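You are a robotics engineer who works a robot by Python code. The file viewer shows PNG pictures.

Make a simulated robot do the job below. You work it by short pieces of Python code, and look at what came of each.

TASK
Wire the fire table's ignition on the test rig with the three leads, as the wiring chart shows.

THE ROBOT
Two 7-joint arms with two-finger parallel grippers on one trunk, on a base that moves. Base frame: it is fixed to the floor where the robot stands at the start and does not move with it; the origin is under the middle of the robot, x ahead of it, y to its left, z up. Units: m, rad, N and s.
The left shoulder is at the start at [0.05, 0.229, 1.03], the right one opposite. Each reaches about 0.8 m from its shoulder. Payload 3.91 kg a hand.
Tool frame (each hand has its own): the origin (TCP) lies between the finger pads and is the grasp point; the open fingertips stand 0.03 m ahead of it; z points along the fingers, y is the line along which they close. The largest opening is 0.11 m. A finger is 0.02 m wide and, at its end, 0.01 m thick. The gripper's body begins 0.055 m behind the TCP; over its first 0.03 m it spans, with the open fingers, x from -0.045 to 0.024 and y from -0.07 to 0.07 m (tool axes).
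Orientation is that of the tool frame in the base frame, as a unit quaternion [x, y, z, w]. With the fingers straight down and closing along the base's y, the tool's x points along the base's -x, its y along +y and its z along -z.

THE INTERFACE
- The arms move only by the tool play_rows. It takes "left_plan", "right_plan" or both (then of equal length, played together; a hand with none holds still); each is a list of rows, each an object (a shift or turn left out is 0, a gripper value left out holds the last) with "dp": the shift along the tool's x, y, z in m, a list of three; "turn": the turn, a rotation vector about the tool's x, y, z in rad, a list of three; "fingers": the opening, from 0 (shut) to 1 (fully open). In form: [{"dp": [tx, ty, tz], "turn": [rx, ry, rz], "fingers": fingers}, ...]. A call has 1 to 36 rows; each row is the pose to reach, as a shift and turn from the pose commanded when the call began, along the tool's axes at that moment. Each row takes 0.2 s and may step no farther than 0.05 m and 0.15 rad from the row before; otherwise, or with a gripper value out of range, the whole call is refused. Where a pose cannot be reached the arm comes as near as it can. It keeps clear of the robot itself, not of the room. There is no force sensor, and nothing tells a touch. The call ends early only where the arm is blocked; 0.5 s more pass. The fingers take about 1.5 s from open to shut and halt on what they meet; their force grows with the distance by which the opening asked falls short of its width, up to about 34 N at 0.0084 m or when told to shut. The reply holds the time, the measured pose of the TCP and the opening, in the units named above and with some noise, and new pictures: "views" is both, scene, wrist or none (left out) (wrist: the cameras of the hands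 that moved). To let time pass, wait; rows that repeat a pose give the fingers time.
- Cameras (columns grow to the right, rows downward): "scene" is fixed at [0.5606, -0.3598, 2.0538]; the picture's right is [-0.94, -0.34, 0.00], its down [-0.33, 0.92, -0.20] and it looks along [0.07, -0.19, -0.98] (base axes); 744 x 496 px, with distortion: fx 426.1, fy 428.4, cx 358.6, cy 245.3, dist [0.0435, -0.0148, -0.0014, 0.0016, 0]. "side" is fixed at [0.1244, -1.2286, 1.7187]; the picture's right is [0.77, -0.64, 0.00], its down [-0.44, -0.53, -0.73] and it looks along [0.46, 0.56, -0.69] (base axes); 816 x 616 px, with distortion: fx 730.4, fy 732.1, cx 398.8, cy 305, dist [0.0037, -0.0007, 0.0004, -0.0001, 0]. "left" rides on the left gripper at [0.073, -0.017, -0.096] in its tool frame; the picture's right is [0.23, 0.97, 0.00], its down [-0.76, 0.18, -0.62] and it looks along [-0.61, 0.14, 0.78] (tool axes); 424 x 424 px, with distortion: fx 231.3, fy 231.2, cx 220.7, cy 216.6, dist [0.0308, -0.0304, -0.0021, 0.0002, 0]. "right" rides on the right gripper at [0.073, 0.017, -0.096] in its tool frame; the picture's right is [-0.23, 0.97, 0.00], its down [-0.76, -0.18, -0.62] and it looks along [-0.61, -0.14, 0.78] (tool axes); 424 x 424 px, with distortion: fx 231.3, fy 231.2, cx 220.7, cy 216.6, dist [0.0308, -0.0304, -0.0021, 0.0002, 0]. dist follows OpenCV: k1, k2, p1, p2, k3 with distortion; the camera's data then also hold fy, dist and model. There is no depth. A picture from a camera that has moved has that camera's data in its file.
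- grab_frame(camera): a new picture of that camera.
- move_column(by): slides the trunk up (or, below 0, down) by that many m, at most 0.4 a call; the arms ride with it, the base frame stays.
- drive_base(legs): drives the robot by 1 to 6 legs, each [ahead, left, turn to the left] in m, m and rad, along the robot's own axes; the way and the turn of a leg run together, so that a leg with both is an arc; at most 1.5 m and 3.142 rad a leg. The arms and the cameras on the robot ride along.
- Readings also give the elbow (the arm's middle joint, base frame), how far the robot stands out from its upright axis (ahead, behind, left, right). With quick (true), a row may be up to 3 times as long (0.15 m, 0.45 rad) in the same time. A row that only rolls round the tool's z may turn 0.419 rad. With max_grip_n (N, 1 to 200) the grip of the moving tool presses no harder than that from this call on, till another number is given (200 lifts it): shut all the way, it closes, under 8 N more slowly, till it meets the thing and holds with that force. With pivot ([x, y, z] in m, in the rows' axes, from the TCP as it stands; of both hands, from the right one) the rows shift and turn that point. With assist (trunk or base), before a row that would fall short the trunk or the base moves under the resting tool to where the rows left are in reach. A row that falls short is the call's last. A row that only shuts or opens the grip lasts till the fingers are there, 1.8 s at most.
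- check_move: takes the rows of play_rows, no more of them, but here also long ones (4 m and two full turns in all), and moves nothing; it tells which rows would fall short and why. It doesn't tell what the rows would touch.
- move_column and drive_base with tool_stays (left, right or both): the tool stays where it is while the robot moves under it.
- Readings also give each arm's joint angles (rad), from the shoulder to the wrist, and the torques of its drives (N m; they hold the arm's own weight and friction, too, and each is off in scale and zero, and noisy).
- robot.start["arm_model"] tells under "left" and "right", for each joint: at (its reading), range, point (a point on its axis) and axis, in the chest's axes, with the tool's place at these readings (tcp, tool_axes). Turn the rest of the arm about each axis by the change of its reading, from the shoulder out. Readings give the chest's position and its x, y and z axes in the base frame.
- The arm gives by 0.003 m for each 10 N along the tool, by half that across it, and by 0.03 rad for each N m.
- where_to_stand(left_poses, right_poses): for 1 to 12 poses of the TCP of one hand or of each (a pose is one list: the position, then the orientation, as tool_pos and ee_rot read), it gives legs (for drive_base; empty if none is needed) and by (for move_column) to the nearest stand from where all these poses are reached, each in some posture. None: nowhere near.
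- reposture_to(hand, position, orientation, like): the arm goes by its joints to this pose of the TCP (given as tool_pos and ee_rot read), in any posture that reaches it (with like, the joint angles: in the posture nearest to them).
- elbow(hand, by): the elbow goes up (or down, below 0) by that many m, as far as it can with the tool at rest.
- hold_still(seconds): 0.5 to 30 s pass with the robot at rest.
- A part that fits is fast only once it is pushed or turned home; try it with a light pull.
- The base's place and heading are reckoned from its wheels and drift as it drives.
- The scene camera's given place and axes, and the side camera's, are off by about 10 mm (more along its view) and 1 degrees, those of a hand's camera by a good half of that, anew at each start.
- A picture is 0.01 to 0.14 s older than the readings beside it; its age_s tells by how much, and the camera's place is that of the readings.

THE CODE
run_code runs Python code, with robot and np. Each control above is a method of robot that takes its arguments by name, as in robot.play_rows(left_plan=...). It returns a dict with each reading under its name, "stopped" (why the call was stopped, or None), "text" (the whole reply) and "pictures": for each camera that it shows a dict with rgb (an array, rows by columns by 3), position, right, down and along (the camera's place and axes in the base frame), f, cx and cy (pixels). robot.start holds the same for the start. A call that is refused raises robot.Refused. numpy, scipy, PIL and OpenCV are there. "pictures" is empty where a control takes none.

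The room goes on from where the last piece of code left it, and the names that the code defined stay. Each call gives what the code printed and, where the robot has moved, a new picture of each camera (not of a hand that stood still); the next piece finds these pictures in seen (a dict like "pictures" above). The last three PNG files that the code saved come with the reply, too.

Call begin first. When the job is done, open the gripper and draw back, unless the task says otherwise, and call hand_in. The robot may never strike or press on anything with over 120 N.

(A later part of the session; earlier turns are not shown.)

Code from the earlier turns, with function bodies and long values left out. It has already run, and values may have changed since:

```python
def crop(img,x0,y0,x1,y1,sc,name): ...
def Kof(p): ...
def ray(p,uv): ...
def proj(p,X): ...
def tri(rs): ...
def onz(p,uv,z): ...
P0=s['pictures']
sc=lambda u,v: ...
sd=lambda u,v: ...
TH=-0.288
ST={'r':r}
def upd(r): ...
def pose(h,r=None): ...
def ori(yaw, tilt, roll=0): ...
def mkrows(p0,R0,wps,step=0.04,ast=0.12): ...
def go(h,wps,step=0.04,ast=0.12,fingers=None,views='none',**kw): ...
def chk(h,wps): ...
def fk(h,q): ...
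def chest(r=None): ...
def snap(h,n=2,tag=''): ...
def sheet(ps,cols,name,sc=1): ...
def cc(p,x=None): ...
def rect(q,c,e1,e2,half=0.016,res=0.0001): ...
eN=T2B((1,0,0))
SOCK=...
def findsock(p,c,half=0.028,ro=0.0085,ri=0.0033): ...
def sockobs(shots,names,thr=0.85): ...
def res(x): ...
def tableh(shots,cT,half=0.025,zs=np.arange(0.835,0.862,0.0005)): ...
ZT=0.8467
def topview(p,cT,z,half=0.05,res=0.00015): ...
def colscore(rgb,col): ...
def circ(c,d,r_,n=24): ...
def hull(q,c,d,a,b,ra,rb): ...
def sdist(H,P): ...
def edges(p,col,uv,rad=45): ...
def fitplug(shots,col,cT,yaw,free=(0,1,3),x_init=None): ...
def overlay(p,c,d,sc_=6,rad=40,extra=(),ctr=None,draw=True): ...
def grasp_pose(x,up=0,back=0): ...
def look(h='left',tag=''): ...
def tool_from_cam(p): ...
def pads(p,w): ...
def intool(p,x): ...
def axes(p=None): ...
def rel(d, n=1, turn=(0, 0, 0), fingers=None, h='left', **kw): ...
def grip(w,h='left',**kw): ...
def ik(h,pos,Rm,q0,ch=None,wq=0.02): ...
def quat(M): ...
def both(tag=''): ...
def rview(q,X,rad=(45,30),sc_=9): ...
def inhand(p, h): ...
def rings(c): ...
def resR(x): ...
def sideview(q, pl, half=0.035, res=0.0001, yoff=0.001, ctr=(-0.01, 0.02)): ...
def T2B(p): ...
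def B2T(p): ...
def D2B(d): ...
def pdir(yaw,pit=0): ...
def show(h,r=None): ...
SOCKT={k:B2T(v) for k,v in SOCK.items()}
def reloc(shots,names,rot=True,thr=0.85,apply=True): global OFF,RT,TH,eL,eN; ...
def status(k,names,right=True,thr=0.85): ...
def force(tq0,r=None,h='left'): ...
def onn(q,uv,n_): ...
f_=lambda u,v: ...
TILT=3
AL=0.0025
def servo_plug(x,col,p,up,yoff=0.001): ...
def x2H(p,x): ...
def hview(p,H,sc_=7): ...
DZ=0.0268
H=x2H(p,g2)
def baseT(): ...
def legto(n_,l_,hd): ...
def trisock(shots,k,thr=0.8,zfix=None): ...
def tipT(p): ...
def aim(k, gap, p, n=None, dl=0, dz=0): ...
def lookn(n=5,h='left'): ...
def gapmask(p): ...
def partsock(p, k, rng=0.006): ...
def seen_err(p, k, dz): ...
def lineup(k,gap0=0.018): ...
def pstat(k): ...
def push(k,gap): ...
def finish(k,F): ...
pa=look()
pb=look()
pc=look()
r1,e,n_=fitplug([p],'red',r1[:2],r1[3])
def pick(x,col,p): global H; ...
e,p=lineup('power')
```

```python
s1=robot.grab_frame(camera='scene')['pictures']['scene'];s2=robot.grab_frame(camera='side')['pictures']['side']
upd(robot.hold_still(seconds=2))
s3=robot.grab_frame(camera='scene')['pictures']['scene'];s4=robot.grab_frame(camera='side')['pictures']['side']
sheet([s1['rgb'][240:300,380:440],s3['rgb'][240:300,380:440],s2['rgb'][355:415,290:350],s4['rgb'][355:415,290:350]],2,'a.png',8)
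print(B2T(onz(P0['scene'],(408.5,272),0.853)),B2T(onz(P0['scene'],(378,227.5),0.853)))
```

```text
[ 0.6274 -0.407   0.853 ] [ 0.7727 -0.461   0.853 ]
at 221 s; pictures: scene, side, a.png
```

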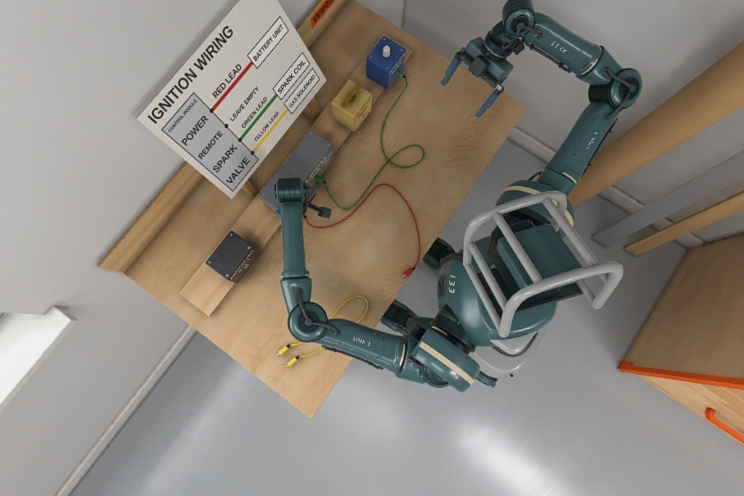

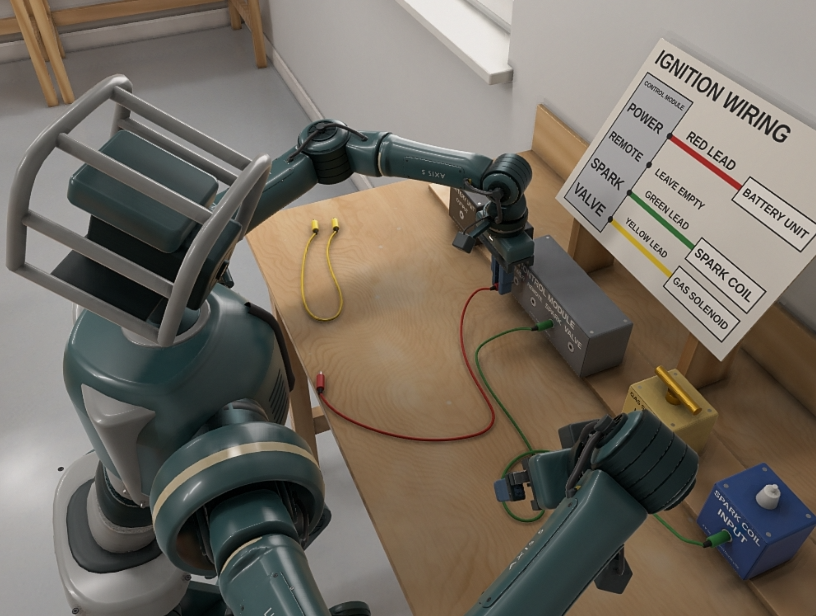

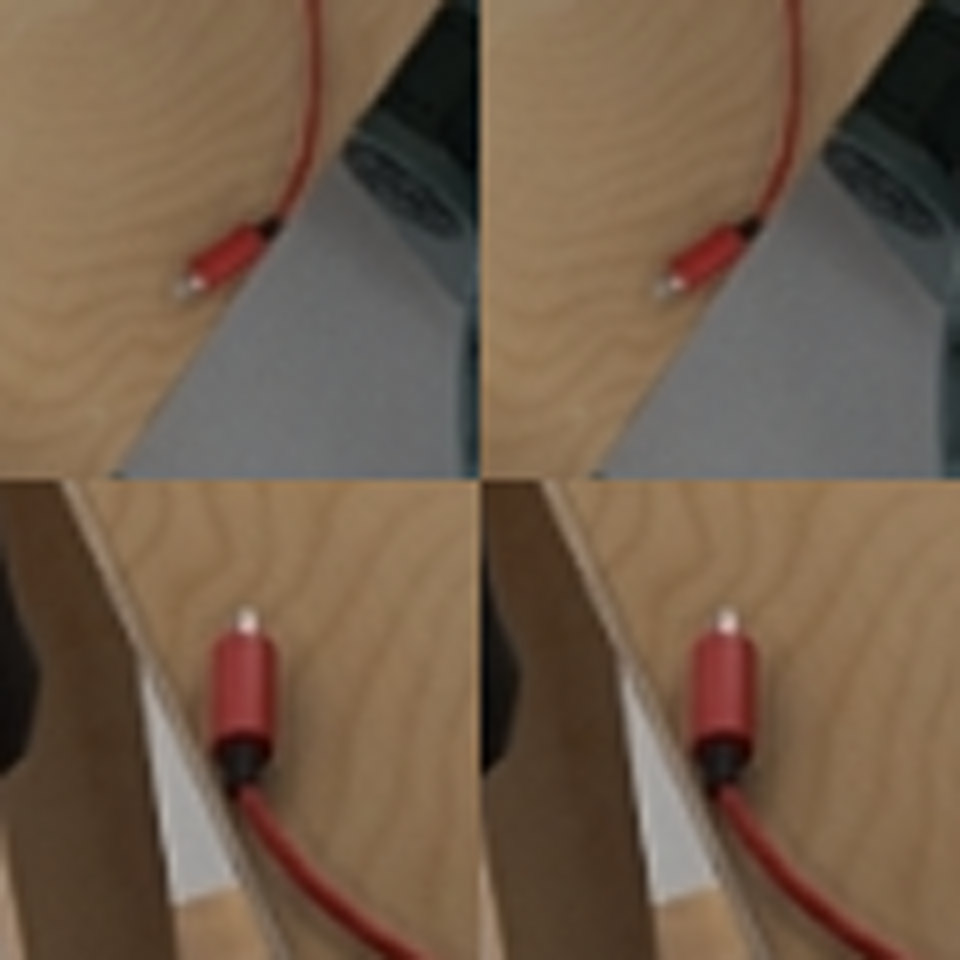

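```python
def r2pos():
    im=np.mean([robot.grab_frame(camera='side')['pictures']['side']['rgb'][362:390,300:340] for _ in range(2)],0)
    w=np.clip(colscore(im,'red')+0.3,0,None);v,u=np.mgrid[362:390,300:340];return B2T(onz(P0['side'],((w*u).sum()/w.sum(),(w*v).sum()/w.sum()),0.853))[:2]
ref=r2pos();print(ref)
rel((0.002,-0.0003,0.0002),1);print((r2pos()-ref)*1000)
for i in range(12):
    rel((0.0025,0,0),2);dep,F,p=pstat('power');m=(r2pos()-ref)*1000;print('   free plug',m.round(1))
    if m[0]<-3 or F[0]>17 or (F[0]>7 and dep<1.5): break
c,d=inhand(p,H);sheet([overlay(p,c,d,7,50,rings(SOCK['power']),ctr=(224,195)),overlay(p,c,d,7,50,ctr=(224,195),draw=False)],2,'a.png')
```

```text
[ 0.6475 -0.4134]
[-0.0818 -0.0247]
depth -2.3 lat/z [ 1.5 -1.2] F [ 0.8 -1.  -1.7] w 0.0115
   free plug [-0. -0.]
depth -0.8 lat/z [-1.2 -1.1] F [ 3.5 -2.5 -2.9] w 0.0115
   free plug [-0. -0.]
depth 0.4 lat/z [-0.6 -0.4] F [ 5.6 -1.9 -3. ] w 0.0115
   free plug [-0.  -0.1]
depth 2.5 lat/z [ 0.3 -0.8] F [ 9.3 -1.2 -2.7] w 0.0115
   free plug [-0.1 -0. ]
depth 6.1 lat/z [-0.7 -1. ] F [ 8.7 -3.2 -3. ] w 0.0115
   free plug [-0.  -0.1]
depth 6.5 lat/z [ 0.5 -1.2] F [ 9.6 -1.7 -3.1] w 0.0115
   free plug [-0.  -0.1]
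depth 8.0 lat/z [-0.4 -0.7] F [16.  -2.6 -3.1] w 0.0115
   free plug [-0.1 -0.1]
depth 6.9 lat/z [ 0.1 -0.4] F [19.4 -3.2 -3.1] w 0.0115
   free plug [-0.1 -0. ]
at 231 s; pictures: scene, left, side, a.png
```

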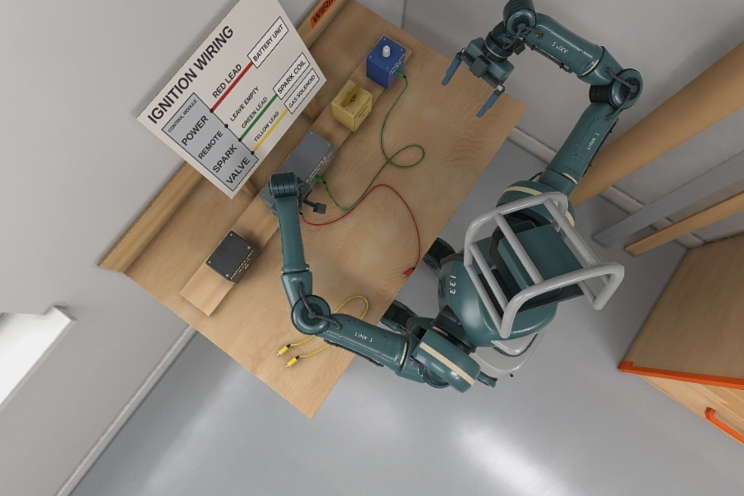

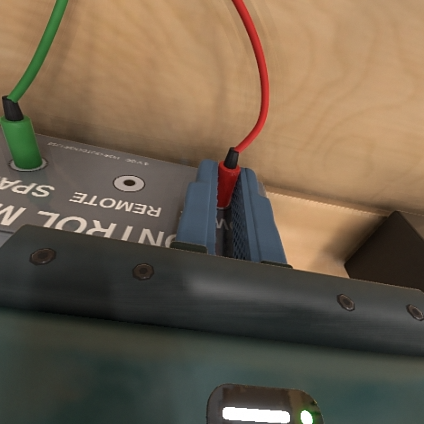

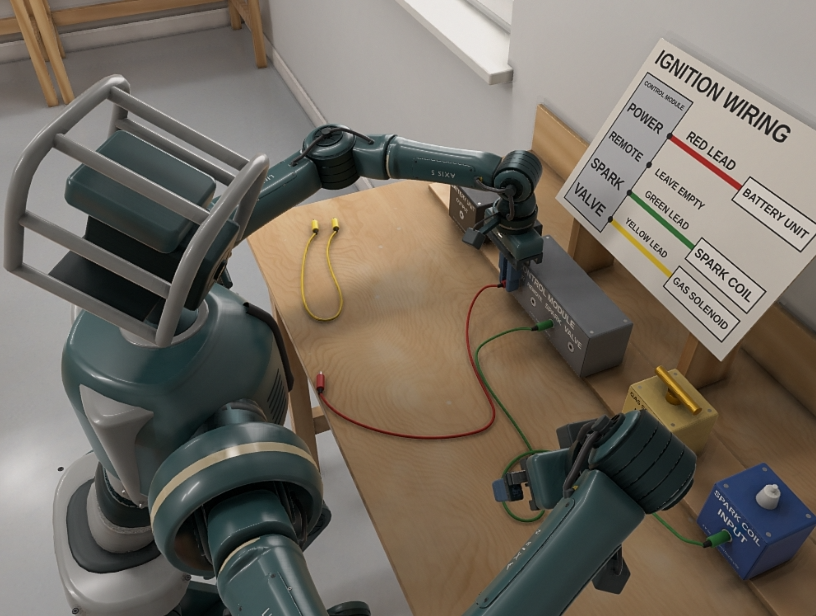

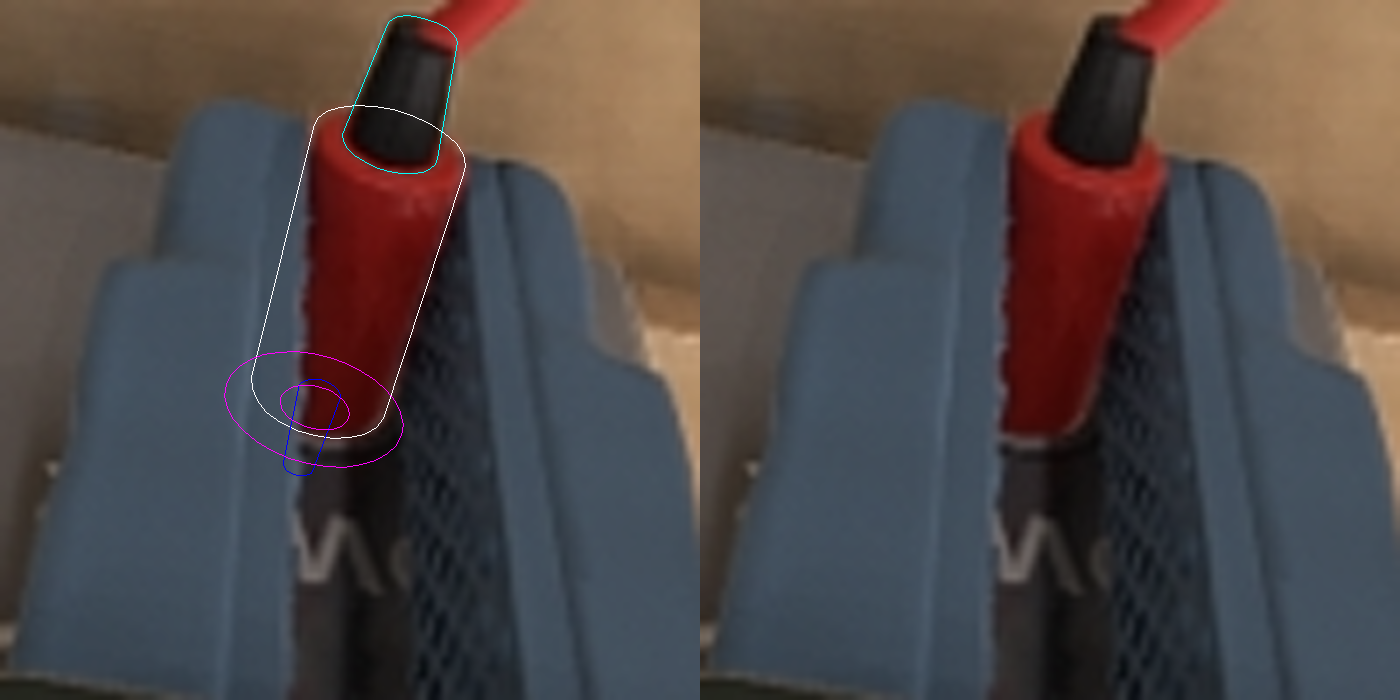

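```python
finish('power',F);show('left');print((r2pos()-ref)*1000)
```

```text
depth 7.4 lat/z [-1.  -0.6] F [ 1.5 -2.4 -2.5] w 0.0115
depth 5.7 lat/z [-0.1 -1.4] F [-7.  -1.  -2.4] w 0.0115
depth 7.4 lat/z [-0.1 -0.6] F [16.  -3.  -3.3] w 0.0115
depth 6.4 lat/z [-0.2 -1.2] F [-2.3 -1.3 -2.4] w 0.0115
left T [ 0.9838 -0.3542  0.9644] z [ 0.0664  0.0013 -0.9978] -x [ 0.9978 -0.0039  0.0664] w 0.0283 q [1.864, 0.332, -1.651, 1.162, -1.37, 1.651, -2.318] elb [ 0.7574 -0.148   1.1113] t 238.6
[-0.1449 -0.3145]
at 239 s; pictures: scene, left, side, a.png
```

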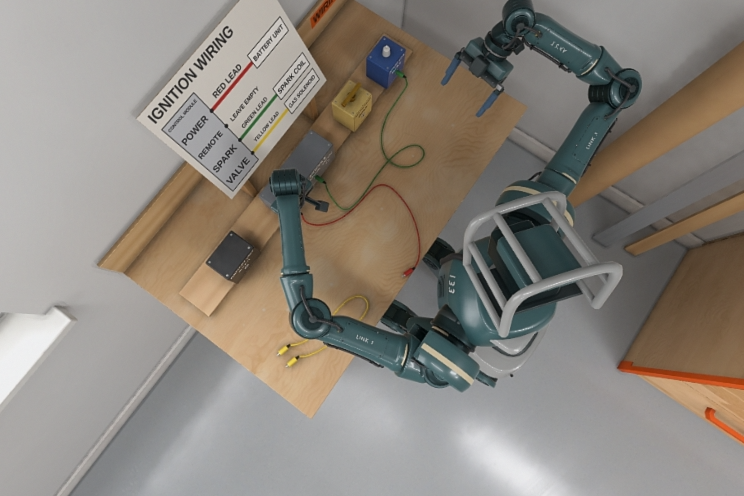

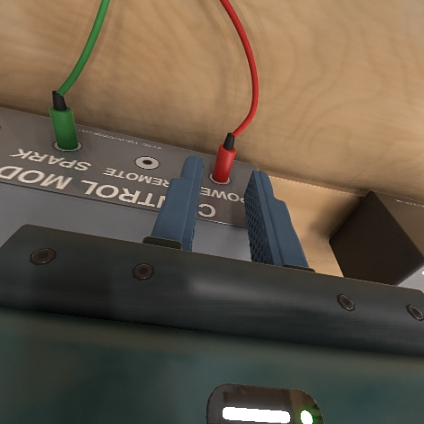

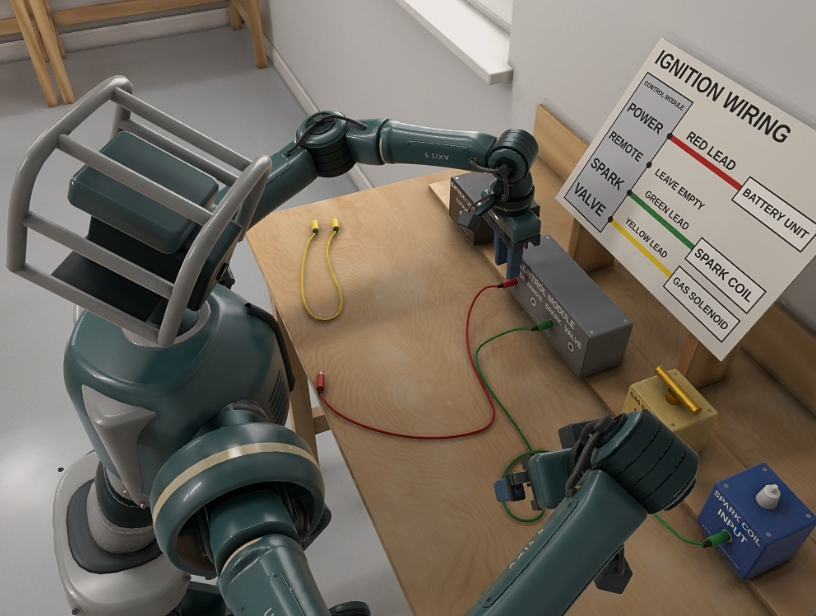

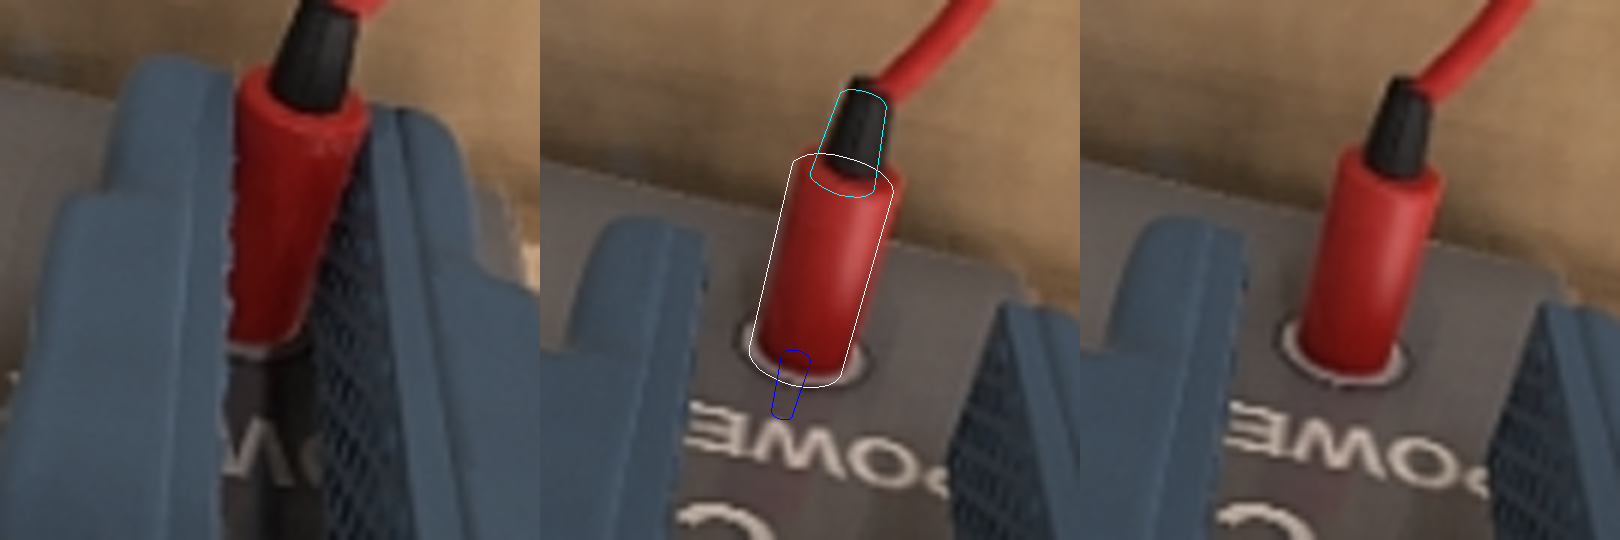

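```python
go('left',[(T2B((0.95,-0.36,1.0)),ori(5,TILT)),(T2B((0.85,-0.39,0.99)),ori(60,TILT))]);show('left')
r=upd(robot.drive_base(legs=[[-0.17,0,0]]));print(baseT());show('left');show('right')
r2=np.array([0.636,-0.404,0,np.radians(65)])
print(chk('left',[grasp_pose(r2,0.05),grasp_pose(r2,0.0)])['text'])
go('left',[grasp_pose(r2,0.05)]);p=look();show('left');print((r2pos()-ref)*1000)
sheet([topview(p,r2[:2],ZT+0.0064,0.04,0.0001)],1,'a.png')
```

```text
left T [ 0.8519 -0.3884  0.9907] z [ 0.0182  0.0448 -0.9988] -x [0.4992 0.8652 0.0479] w 0.0283 q [2.028, 0.424, -1.667, 1.665, -1.178, 1.662, -0.862] elb [ 0.7333 -0.12    1.1573] t 241.1
(array([ 0.2498, -0.4586]), np.float64(0.0003168447310143985))
left T [ 0.6847 -0.3905  0.9911] z [ 0.0211  0.0444 -0.9988] -x [0.5023 0.8633 0.049 ] w 0.0283 q [2.028, 0.424, -1.667, 1.669, -1.182, 1.662, -0.864] elb [ 0.5645 -0.1197  1.1545] t 242.8
right T [ 0.6085 -0.8159  1.0889] z [ 0.0974  0.4962 -0.8627] -x [0.1638 0.8471 0.5056] w 0.1098 q [-0.037, 1.876, 0.513, 1.73, -0.709, 1.67, 2.203] elb [ 0.3233 -0.9853  1.1314] t 242.8
every row is in reach
left T [ 0.6351 -0.4057  0.9302] z [ 0.0193  0.0482 -0.9987] -x [0.4213 0.9055 0.0518] w 0.0283 q [1.97, 0.426, -1.712, 1.901, -1.243, 1.531, -0.572] elb [ 0.5734 -0.1247  1.138 ] t 244.3
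[-0.0094  0.3966]
at 244 s; pictures: scene, right, left, side, a.png
```

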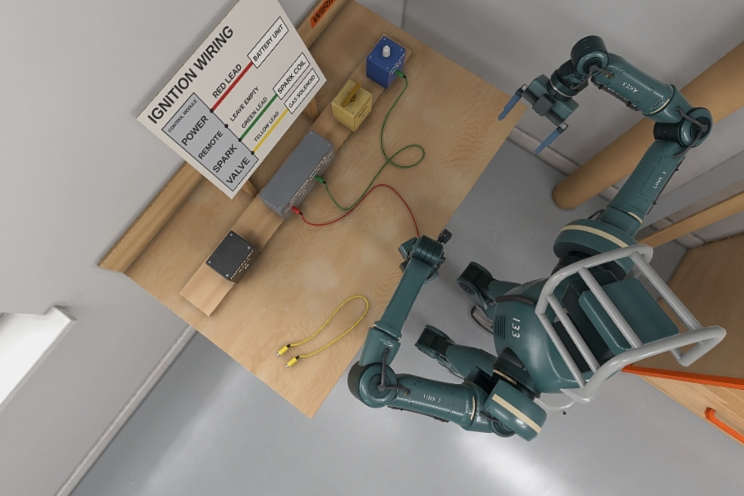

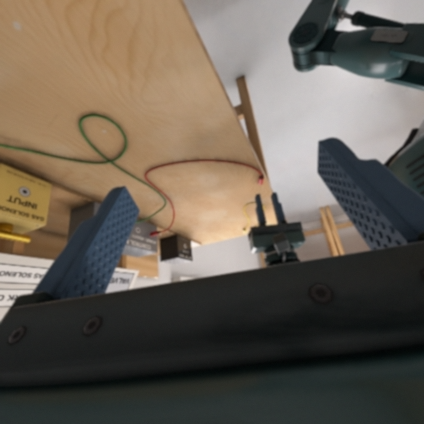

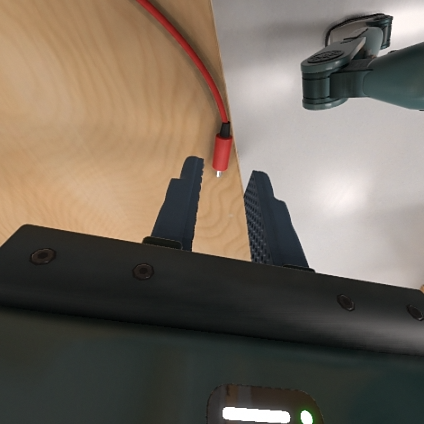

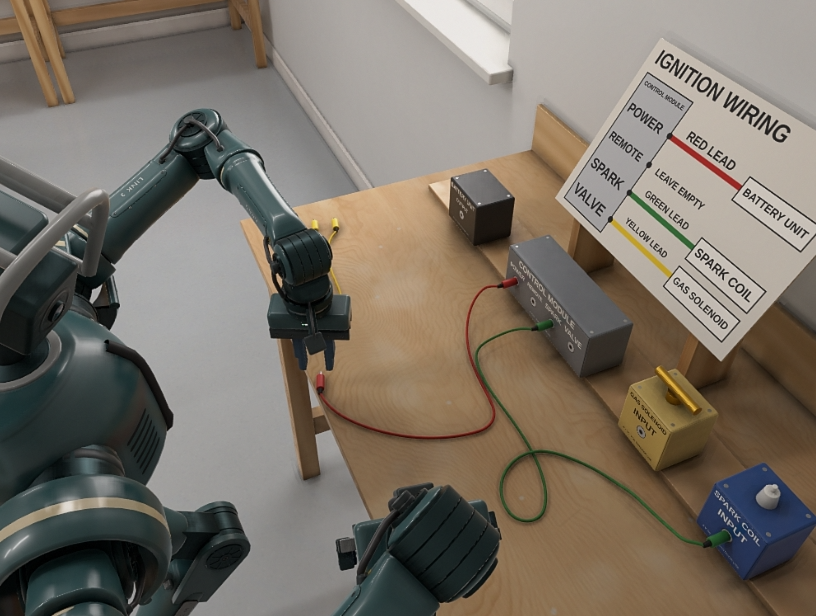

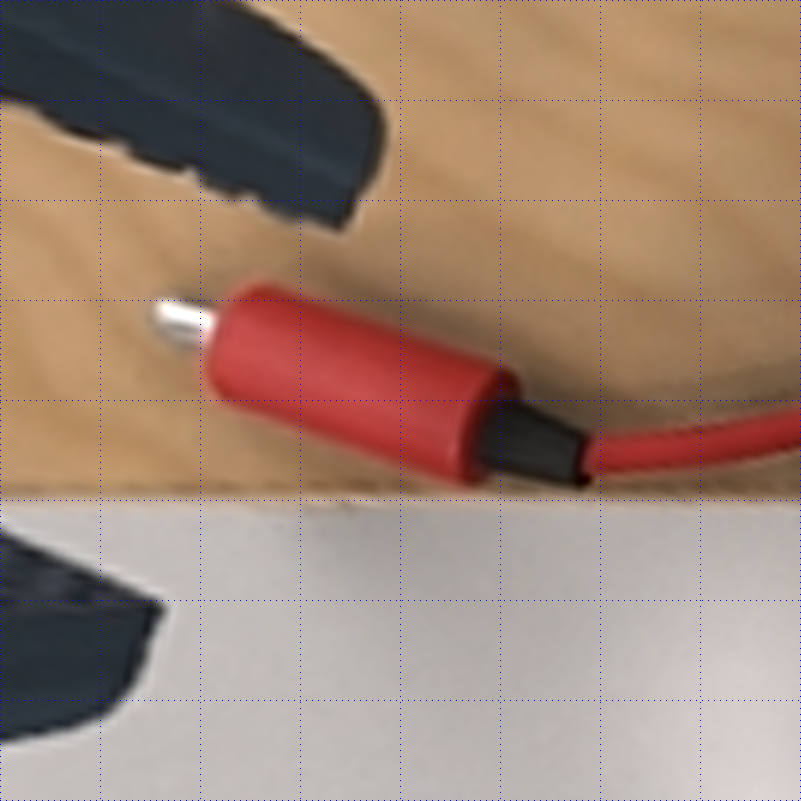

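```python
r2,e,n_=fitplug([p],'red',(0.6375,-0.400),np.radians(71));print(r2,e,n_,intool(p,r2))
DZ=0.0271;AL=0.002
p=pick(r2,'red',p)
```

```text
[ 0.6372 -0.4015  0.8531  1.229   0.      0.026   0.0064] 0.19861967642892228 [97] (array([ 0.0054, -0.0007, -0.0779]), np.float64(5.306600043028223))
fit [ 0.6369 -0.4011  0.8531  1.2266] 0.23 [116] (array([ 0.0023,  0.0011, -0.036 ]), np.float64(0.09028897573747062)) [12.01, -0.36, 5.65, -1.89, 0.01, 0.03, 0.0]
fit [ 0.6376 -0.4018  0.8531  1.2265] 0.26 [115] (array([ 0.0013,  0.001 , -0.0302]), np.float64(0.08164921307101025)) [12.57, -0.22, 5.75, -1.88, 0.03, 0.02, 0.0]
fit [ 0.6369 -0.4002  0.8531  1.2261] 0.24 [118] (array([ 0.0031,  0.0007, -0.0298]), np.float64(-0.426219322651062)) [12.19, -0.26, 5.64, -1.82, 0.02, 0.01, 0.0]
fit [ 0.6373 -0.4008  0.8531  1.2231] 0.26 [120] (array([ 0.0022,  0.0014, -0.0278]), np.float64(-0.18372129725467745)) [12.21, -0.71, 5.53, -1.52, 0.11, -0.06, 0.01]
heights [0.028  0.0261 0.0272 0.0278]
H [-0.0003  0.0013  0.0273 -0.0539  0.    ]
[12.12, 0.07, 5.53, -1.86, 0.0, 0.03, 0.0] 0.0114
left T [ 0.6384 -0.4024  0.9191] z [ 0.0129  0.0506 -0.9986] -x [0.337  0.9401 0.0519] w 0.0114 q [1.965, 0.429, -1.74, 1.902, -1.253, 1.508, -0.492] elb [ 0.5726 -0.1195  1.1379] t 253.1
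at 253 s; pictures: scene, left, side, a.png
```

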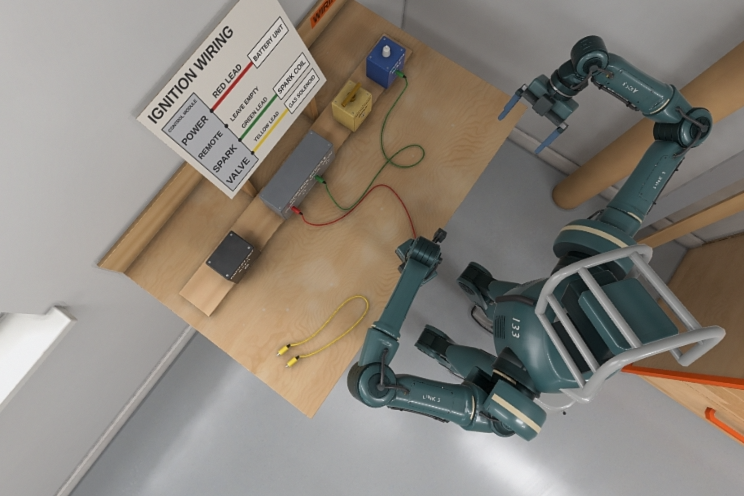

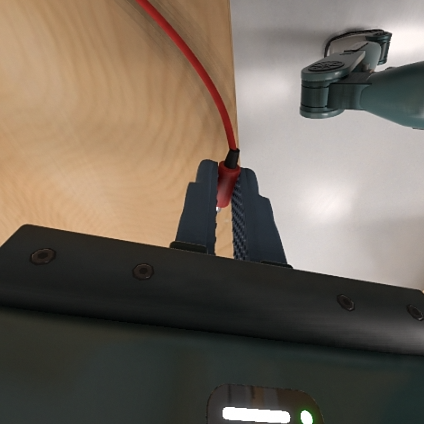

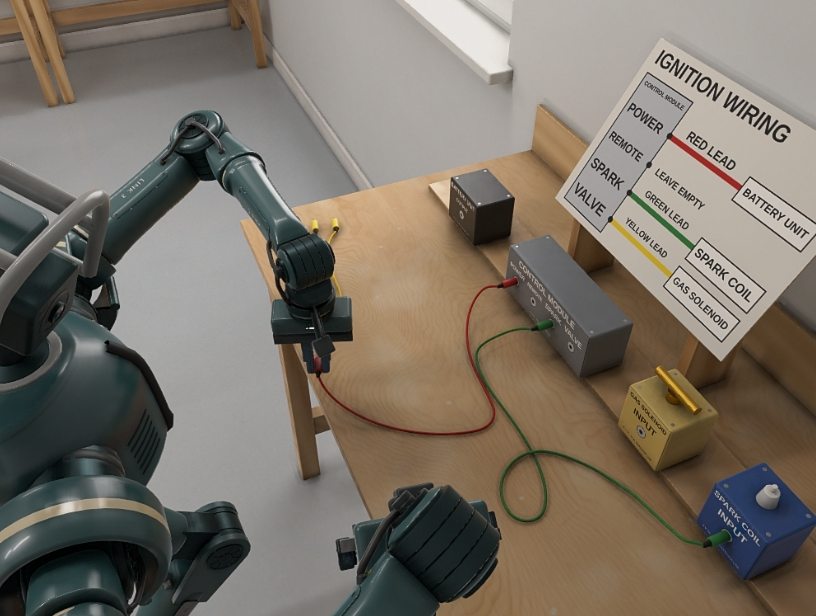

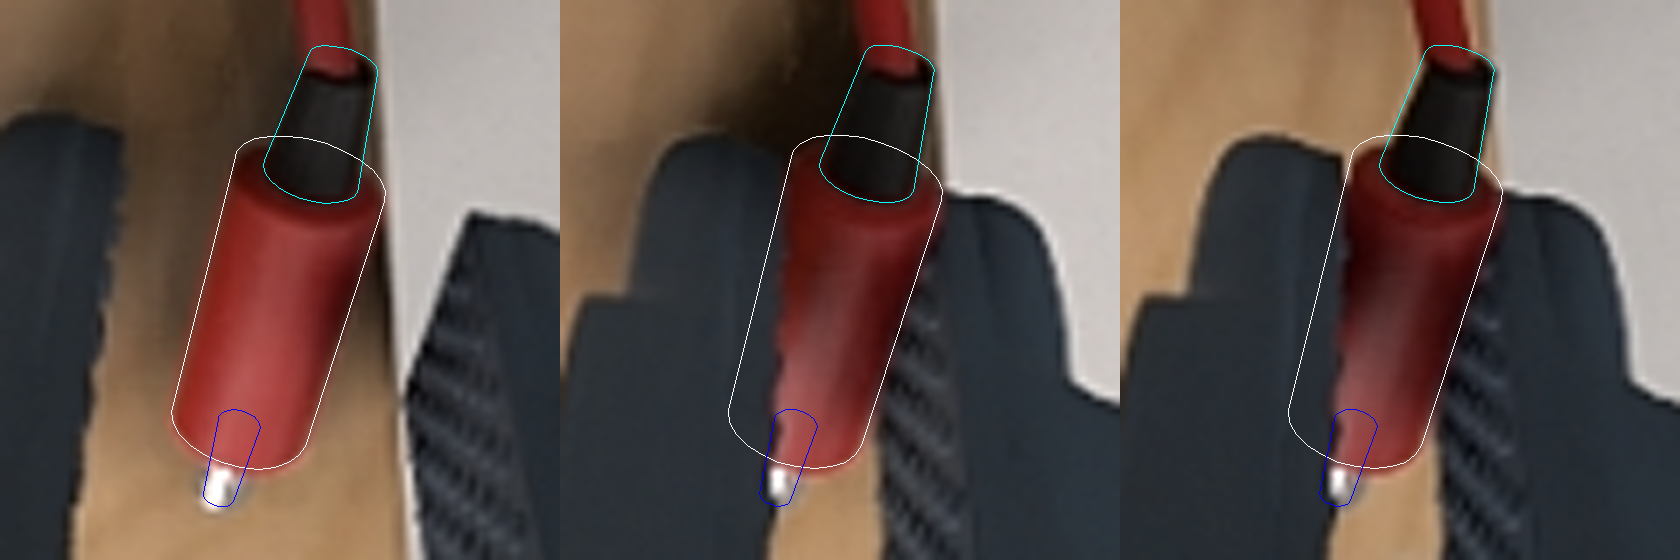

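```python
H[0]=-0.001
go('left',[(T2B((0.78,-0.32,0.935)),ori(45,TILT))],step=0.02,ast=0.08);show('left')
b,h_=baseT()
r=upd(robot.drive_base(legs=[[float(0.425-b[0]),float(-0.41-b[1]),0]],tool_stays='left'));print(baseT());show('left');show('right')
go('left',[(T2B((0.88,-0.22,0.935)),ori(10,TILT)),(T2B((0.95,-0.215,0.935)),ori(0,TILT))],step=0.02,ast=0.08);pa=look();show('left')
go('left',[(T2B((0.96,-0.10,0.93)),ori(0,TILT))],step=0.02,ast=0.08);pb=look();show('left')
trisock([pa,pb],'bat');X=trisock([pa,pb],'bat',zfix=0.897)
```

```text
left T [ 0.7782 -0.3183  0.9374] z [ 0.0452  0.0336 -0.9984] -x [0.7093 0.7027 0.0557] w 0.0114 q [1.878, 0.497, -1.731, 1.433, -1.358, 1.599, -1.445] elb [ 0.5728 -0.0985  1.1114] t 255.3
(array([ 0.421, -0.411]), np.float64(0.0023168447310143447))
left T [ 0.7798 -0.32    0.937 ] z [ 0.0458  0.0364 -0.9983] -x [0.7047 0.7071 0.0581] w 0.0114 q [1.991, 0.571, -1.682, 2.079, -1.253, 1.538, -0.878] elb [ 0.7227 -0.0303  1.1378] t 259.6
right T [ 0.7797 -0.7676  1.0888] z [ 0.0937  0.4939 -0.8645] -x [0.1604 0.8494 0.5027] w 0.1098 q [-0.037, 1.874, 0.513, 1.731, -0.71, 1.67, 2.203] elb [ 0.4957 -0.9334  1.1278] t 259.6
left T [ 0.9484 -0.2144  0.9337] z [ 0.0531 -0.0045 -0.9986] -x [0.9986 0.0005 0.0531] w 0.0114 q [1.836, 0.66, -1.672, 1.491, -1.405, 1.611, -2.316] elb [ 0.7215 -0.0085  1.097 ] t 263.0
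left T [ 0.9625 -0.101   0.9311] z [ 0.0481  0.0028 -0.9988] -x [0.9988 0.0003 0.0481] w 0.0114 q [1.848, 0.841, -1.707, 1.393, -1.428, 1.635, -2.597] elb [0.6851 0.0356 1.0886] t 265.1
[(1, 0.96, array([ 1.0075, -0.1482,  0.8945]))]
bat [ 1.0063 -0.1479  0.8958] [ 0. -0.  0.]
[(1, 0.96, array([ 1.0075, -0.1482,  0.8945]))]
bat [ 1.0052 -0.1476  0.897 ] [0. 0. 0.]
at 265 s; pictures: scene, right, left, side
```

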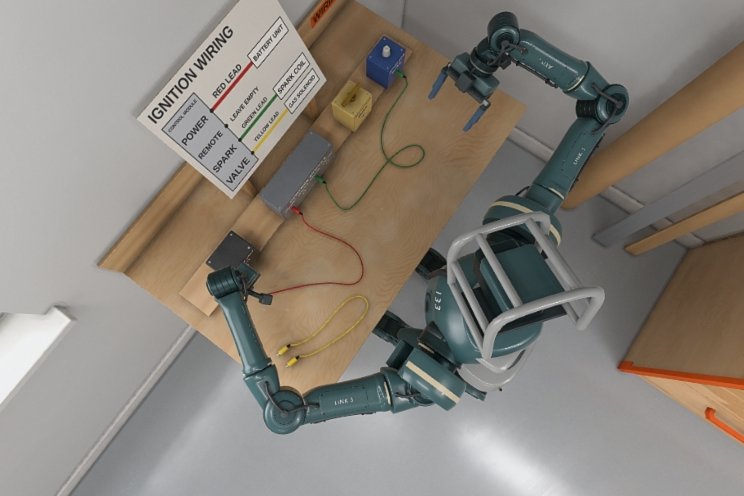

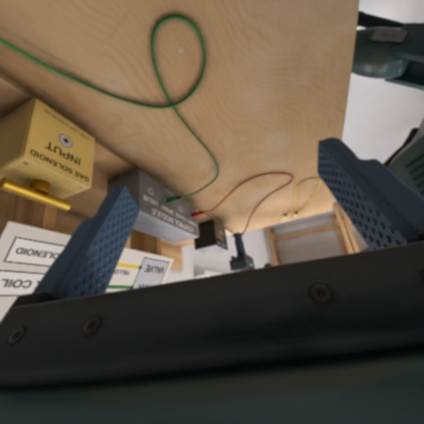

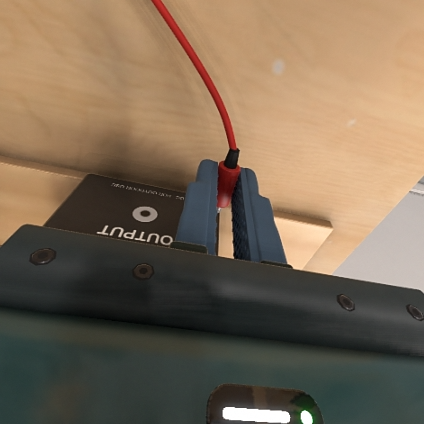

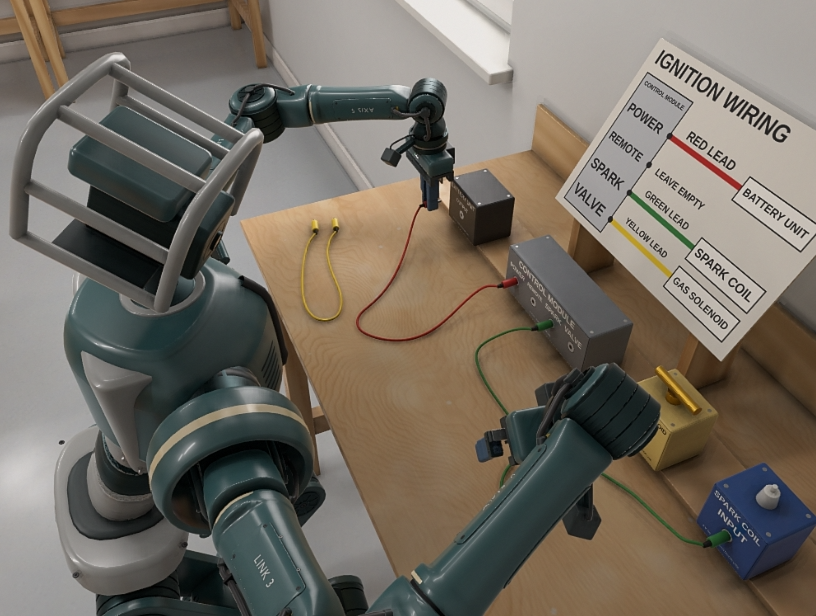

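```python
SOCKT['bat']=np.array([1.0058,-0.1478,0.8972]);SOCK['bat']=T2B(SOCKT['bat'])
e,p=lineup('bat');tq0=np.array(ST['r']['left_joint torques']);show('left')
```

```text
dz [-0.7 -1.  -1.8 -1.2]
[20.8 -0.2 -1.2] [ 1.0066 -0.1479  0.8967] 2.8 [ 1.    -0.001  0.003]
[16.4  0.1 -1.2] [ 1.006  -0.1479  0.897 ] 2.6 [1.     0.0006 0.0001]
[14.1  0.4 -1.2] [ 1.0064 -0.1476  0.8978] 2.9 [ 1.     -0.0002  0.0008]
[10.8 -0.3 -1.2] [ 1.0065 -0.1476  0.8973] 3.4 [1.     0.0004 0.0017]
now [5.  1.5 0. ] z by pose -0.3 [ 1.0073 -0.1485  0.8975]
left T [ 0.9756 -0.1507  0.9252] z [ 0.0551  0.0099 -0.9984] -x [0.9985 0.0001 0.0551] w 0.0114 q [1.82, 0.721, -1.693, 1.358, -1.436, 1.613, -2.513] elb [0.7104 0.0074 1.0849] t 272.4
at 272 s; pictures: scene, left, side, a.png
```

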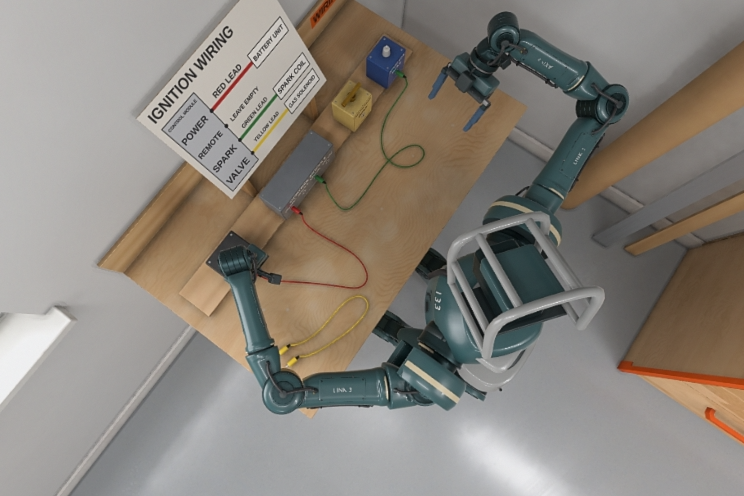

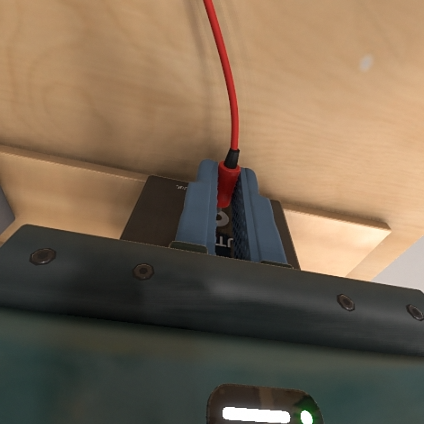

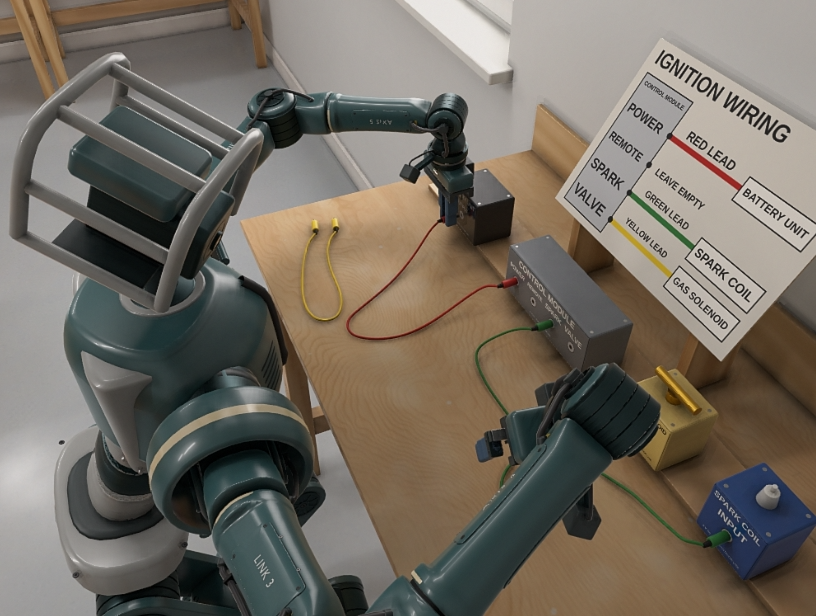

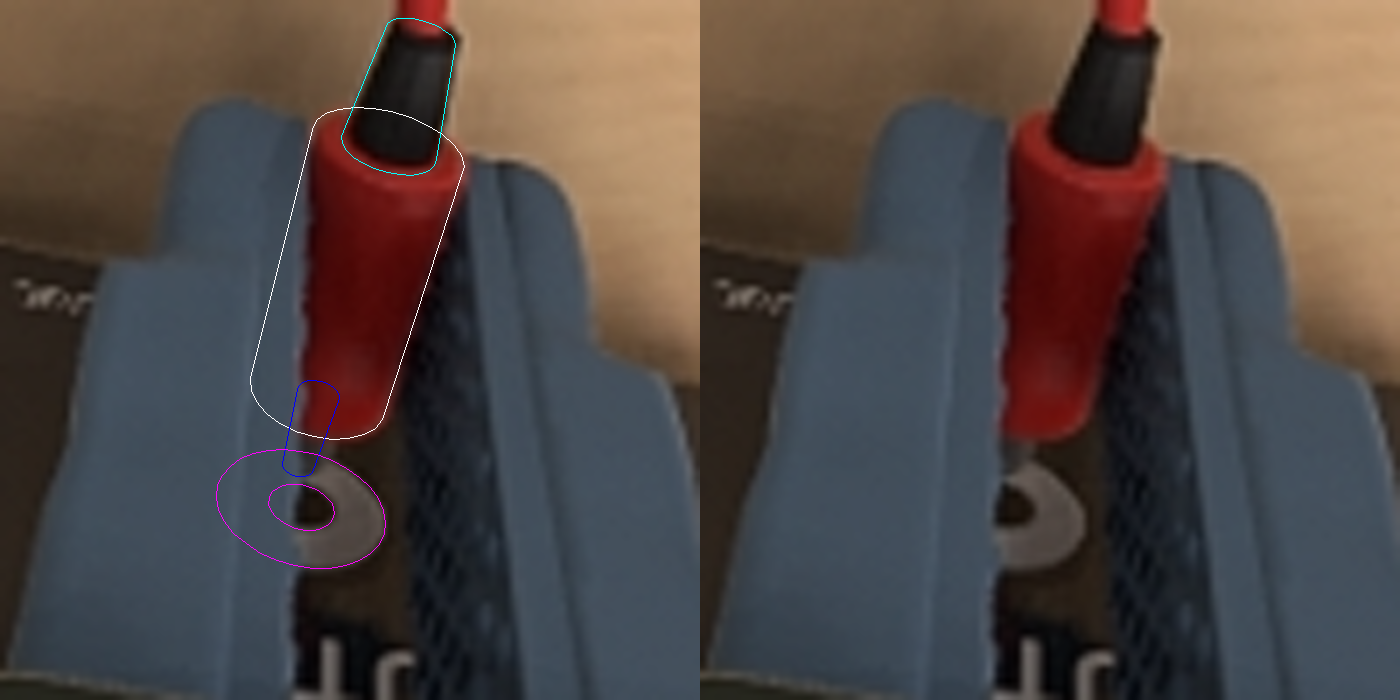

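```python
def trim(k,e,p):
    for i in range(3):
        if abs(e[1]-0.0002)<0.0006:break
        rel((0,0.8*(e[1]-0.0002),0),2);p=look();e,S,r_=seen_err(p,k,0);print('trim',(e*1000).round(1),'z by pose',round((SOCKT[k][2]-tipT(p)[0][2])*1000,1))
    return e,p
e,p=trim('bat',e,p);tq0=np.array(ST['r']['left_joint torques'])
dep,F=push('bat',e[0])
```

```text
trim [4.9 0.1 0. ] z by pose 0.0
depth -0.4 lat/z [-0.3  0.6] F [2.4 0.9 1.8] w 0.0114
depth 1.5 lat/z [-2.3  0.8] F [3.9 0.8 0.3] w 0.0114
depth 3.7 lat/z [-1.4  0.6] F [ 7.3 -0.4  0.1] w 0.0114
depth 4.9 lat/z [-1.6  0.4] F [10.2 -1.4 -0.1] w 0.0114
depth 7.7 lat/z [-0.3  1.3] F [ 8.7 -0.4  0.3] w 0.0114
depth 8.4 lat/z [-0.6 -0.6] F [11.7  0.   1.6] w 0.0114
depth 8.6 lat/z [-0.9  0.1] F [15.6  0.9  0.4] w 0.0114
depth 8.1 lat/z [-0.6  0.5] F [24.7  0.8  0.2] w 0.0114
at 283 s; pictures: scene, left, side, a.png
```

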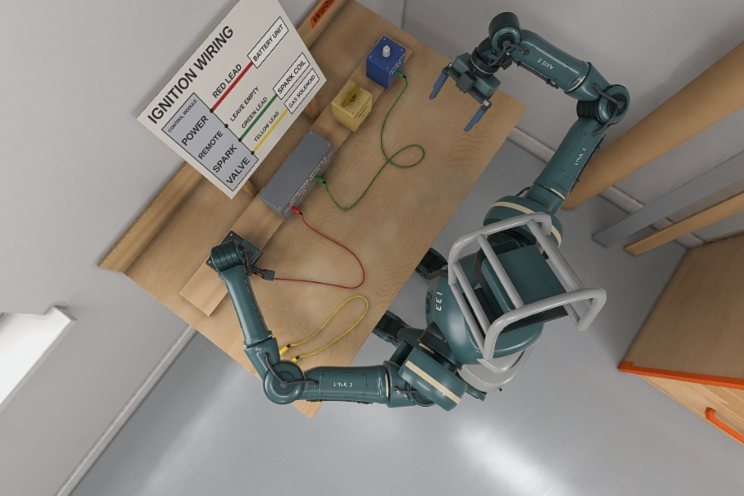

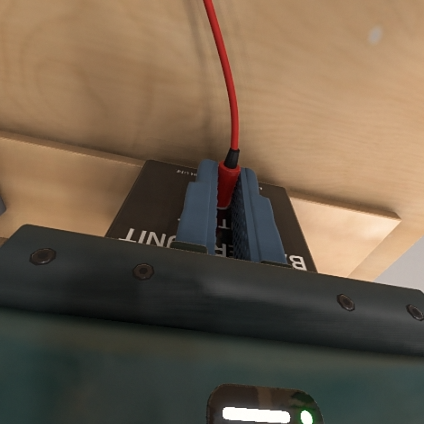

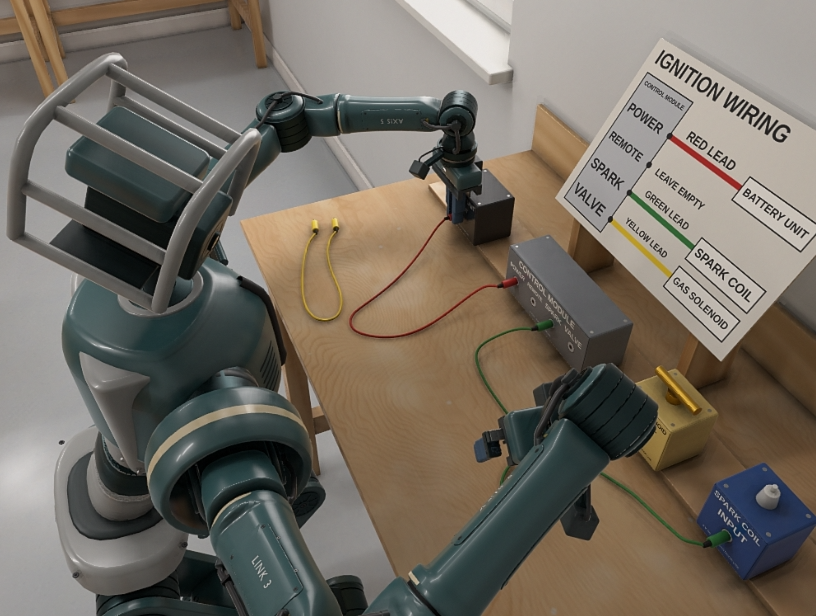

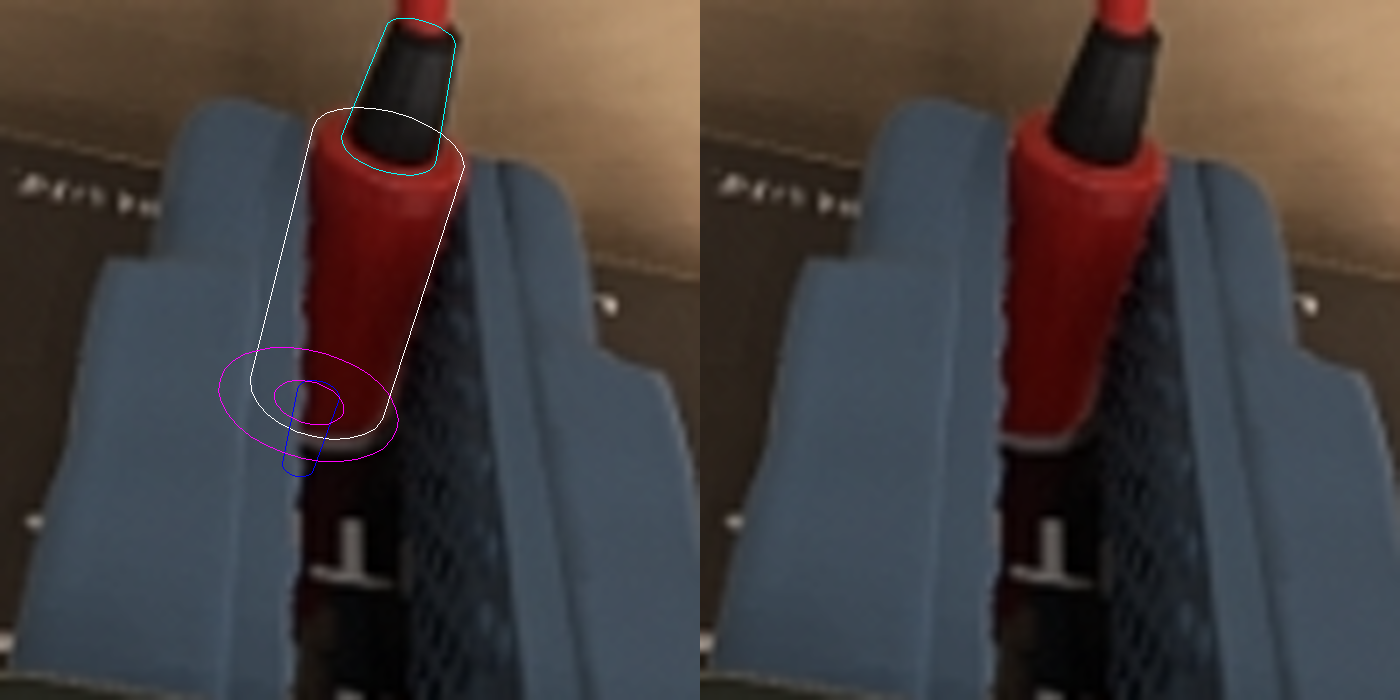

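```python
def finish(k,F,cm=0.0004):
    rel((-(F[0]-1)*cm,0,0),5);dep,F,p=pstat(k)
    rel((-(F[0]+3.5)*cm,0,0),2);dep,F,p=pstat(k);t1=overlay(p,*inhand(p,H),6,45,ctr=(224,195),draw=False)
    rel(((12-F[0])*cm,0,0),4);dep,F,p=pstat(k)
    rel(((1.5-F[0])*cm,0,0),3);dep,F,p=pstat(k)
    grip(0.028);rel((-0.006,0,0.04),4);p=look();c=SOCK[k]-eN*0.013
    sheet([t1,overlay(p,c,eN,6,45),overlay(p,c,eN,6,45,draw=False)],3,'a.png')
finish('bat',F);show('left')
go('left',[(T2B((0.93,-0.14,0.99)),ori(10,TILT)),(T2B((0.77,-0.03,0.95)),ori(80,TILT))]);p=look();show('left')
sheet([topview(p,(0.77,-0.03),ZT+0.0064,0.05,0.000125)],1,'b.png')
```

```text
depth 9.5 lat/z [-1.5  0.7] F [-0.3  1.   2.9] w 0.0114
depth 8.2 lat/z [-0.4 -0. ] F [-3.2  1.2  2.9] w 0.0114
depth 8.2 lat/z [-1.2  1.3] F [11.3  1.2  2.2] w 0.0114
depth 8.5 lat/z [-0.7  0.8] F [2.1 1.7 2.8] w 0.0114
left T [ 0.9844 -0.1493  0.9658] z [ 0.052   0.0033 -0.9986] -x [ 0.9986 -0.0017  0.052 ] w 0.0284 q [1.869, 0.677, -1.67, 1.258, -1.408, 1.684, -2.564] elb [ 0.7158 -0.0029  1.1029] t 290.4
left T [ 0.7706 -0.0292  0.9474] z [ 0.0114  0.0488 -0.9987] -x [0.1692 0.9843 0.05  ] w 0.0284 q [2.042, 1.436, -1.7, 2.073, -1.396, 1.855, -1.094] elb [0.5318 0.1243 1.053 ] t 293.9
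at 294 s; pictures: scene, left, side, a.png, b.png
```

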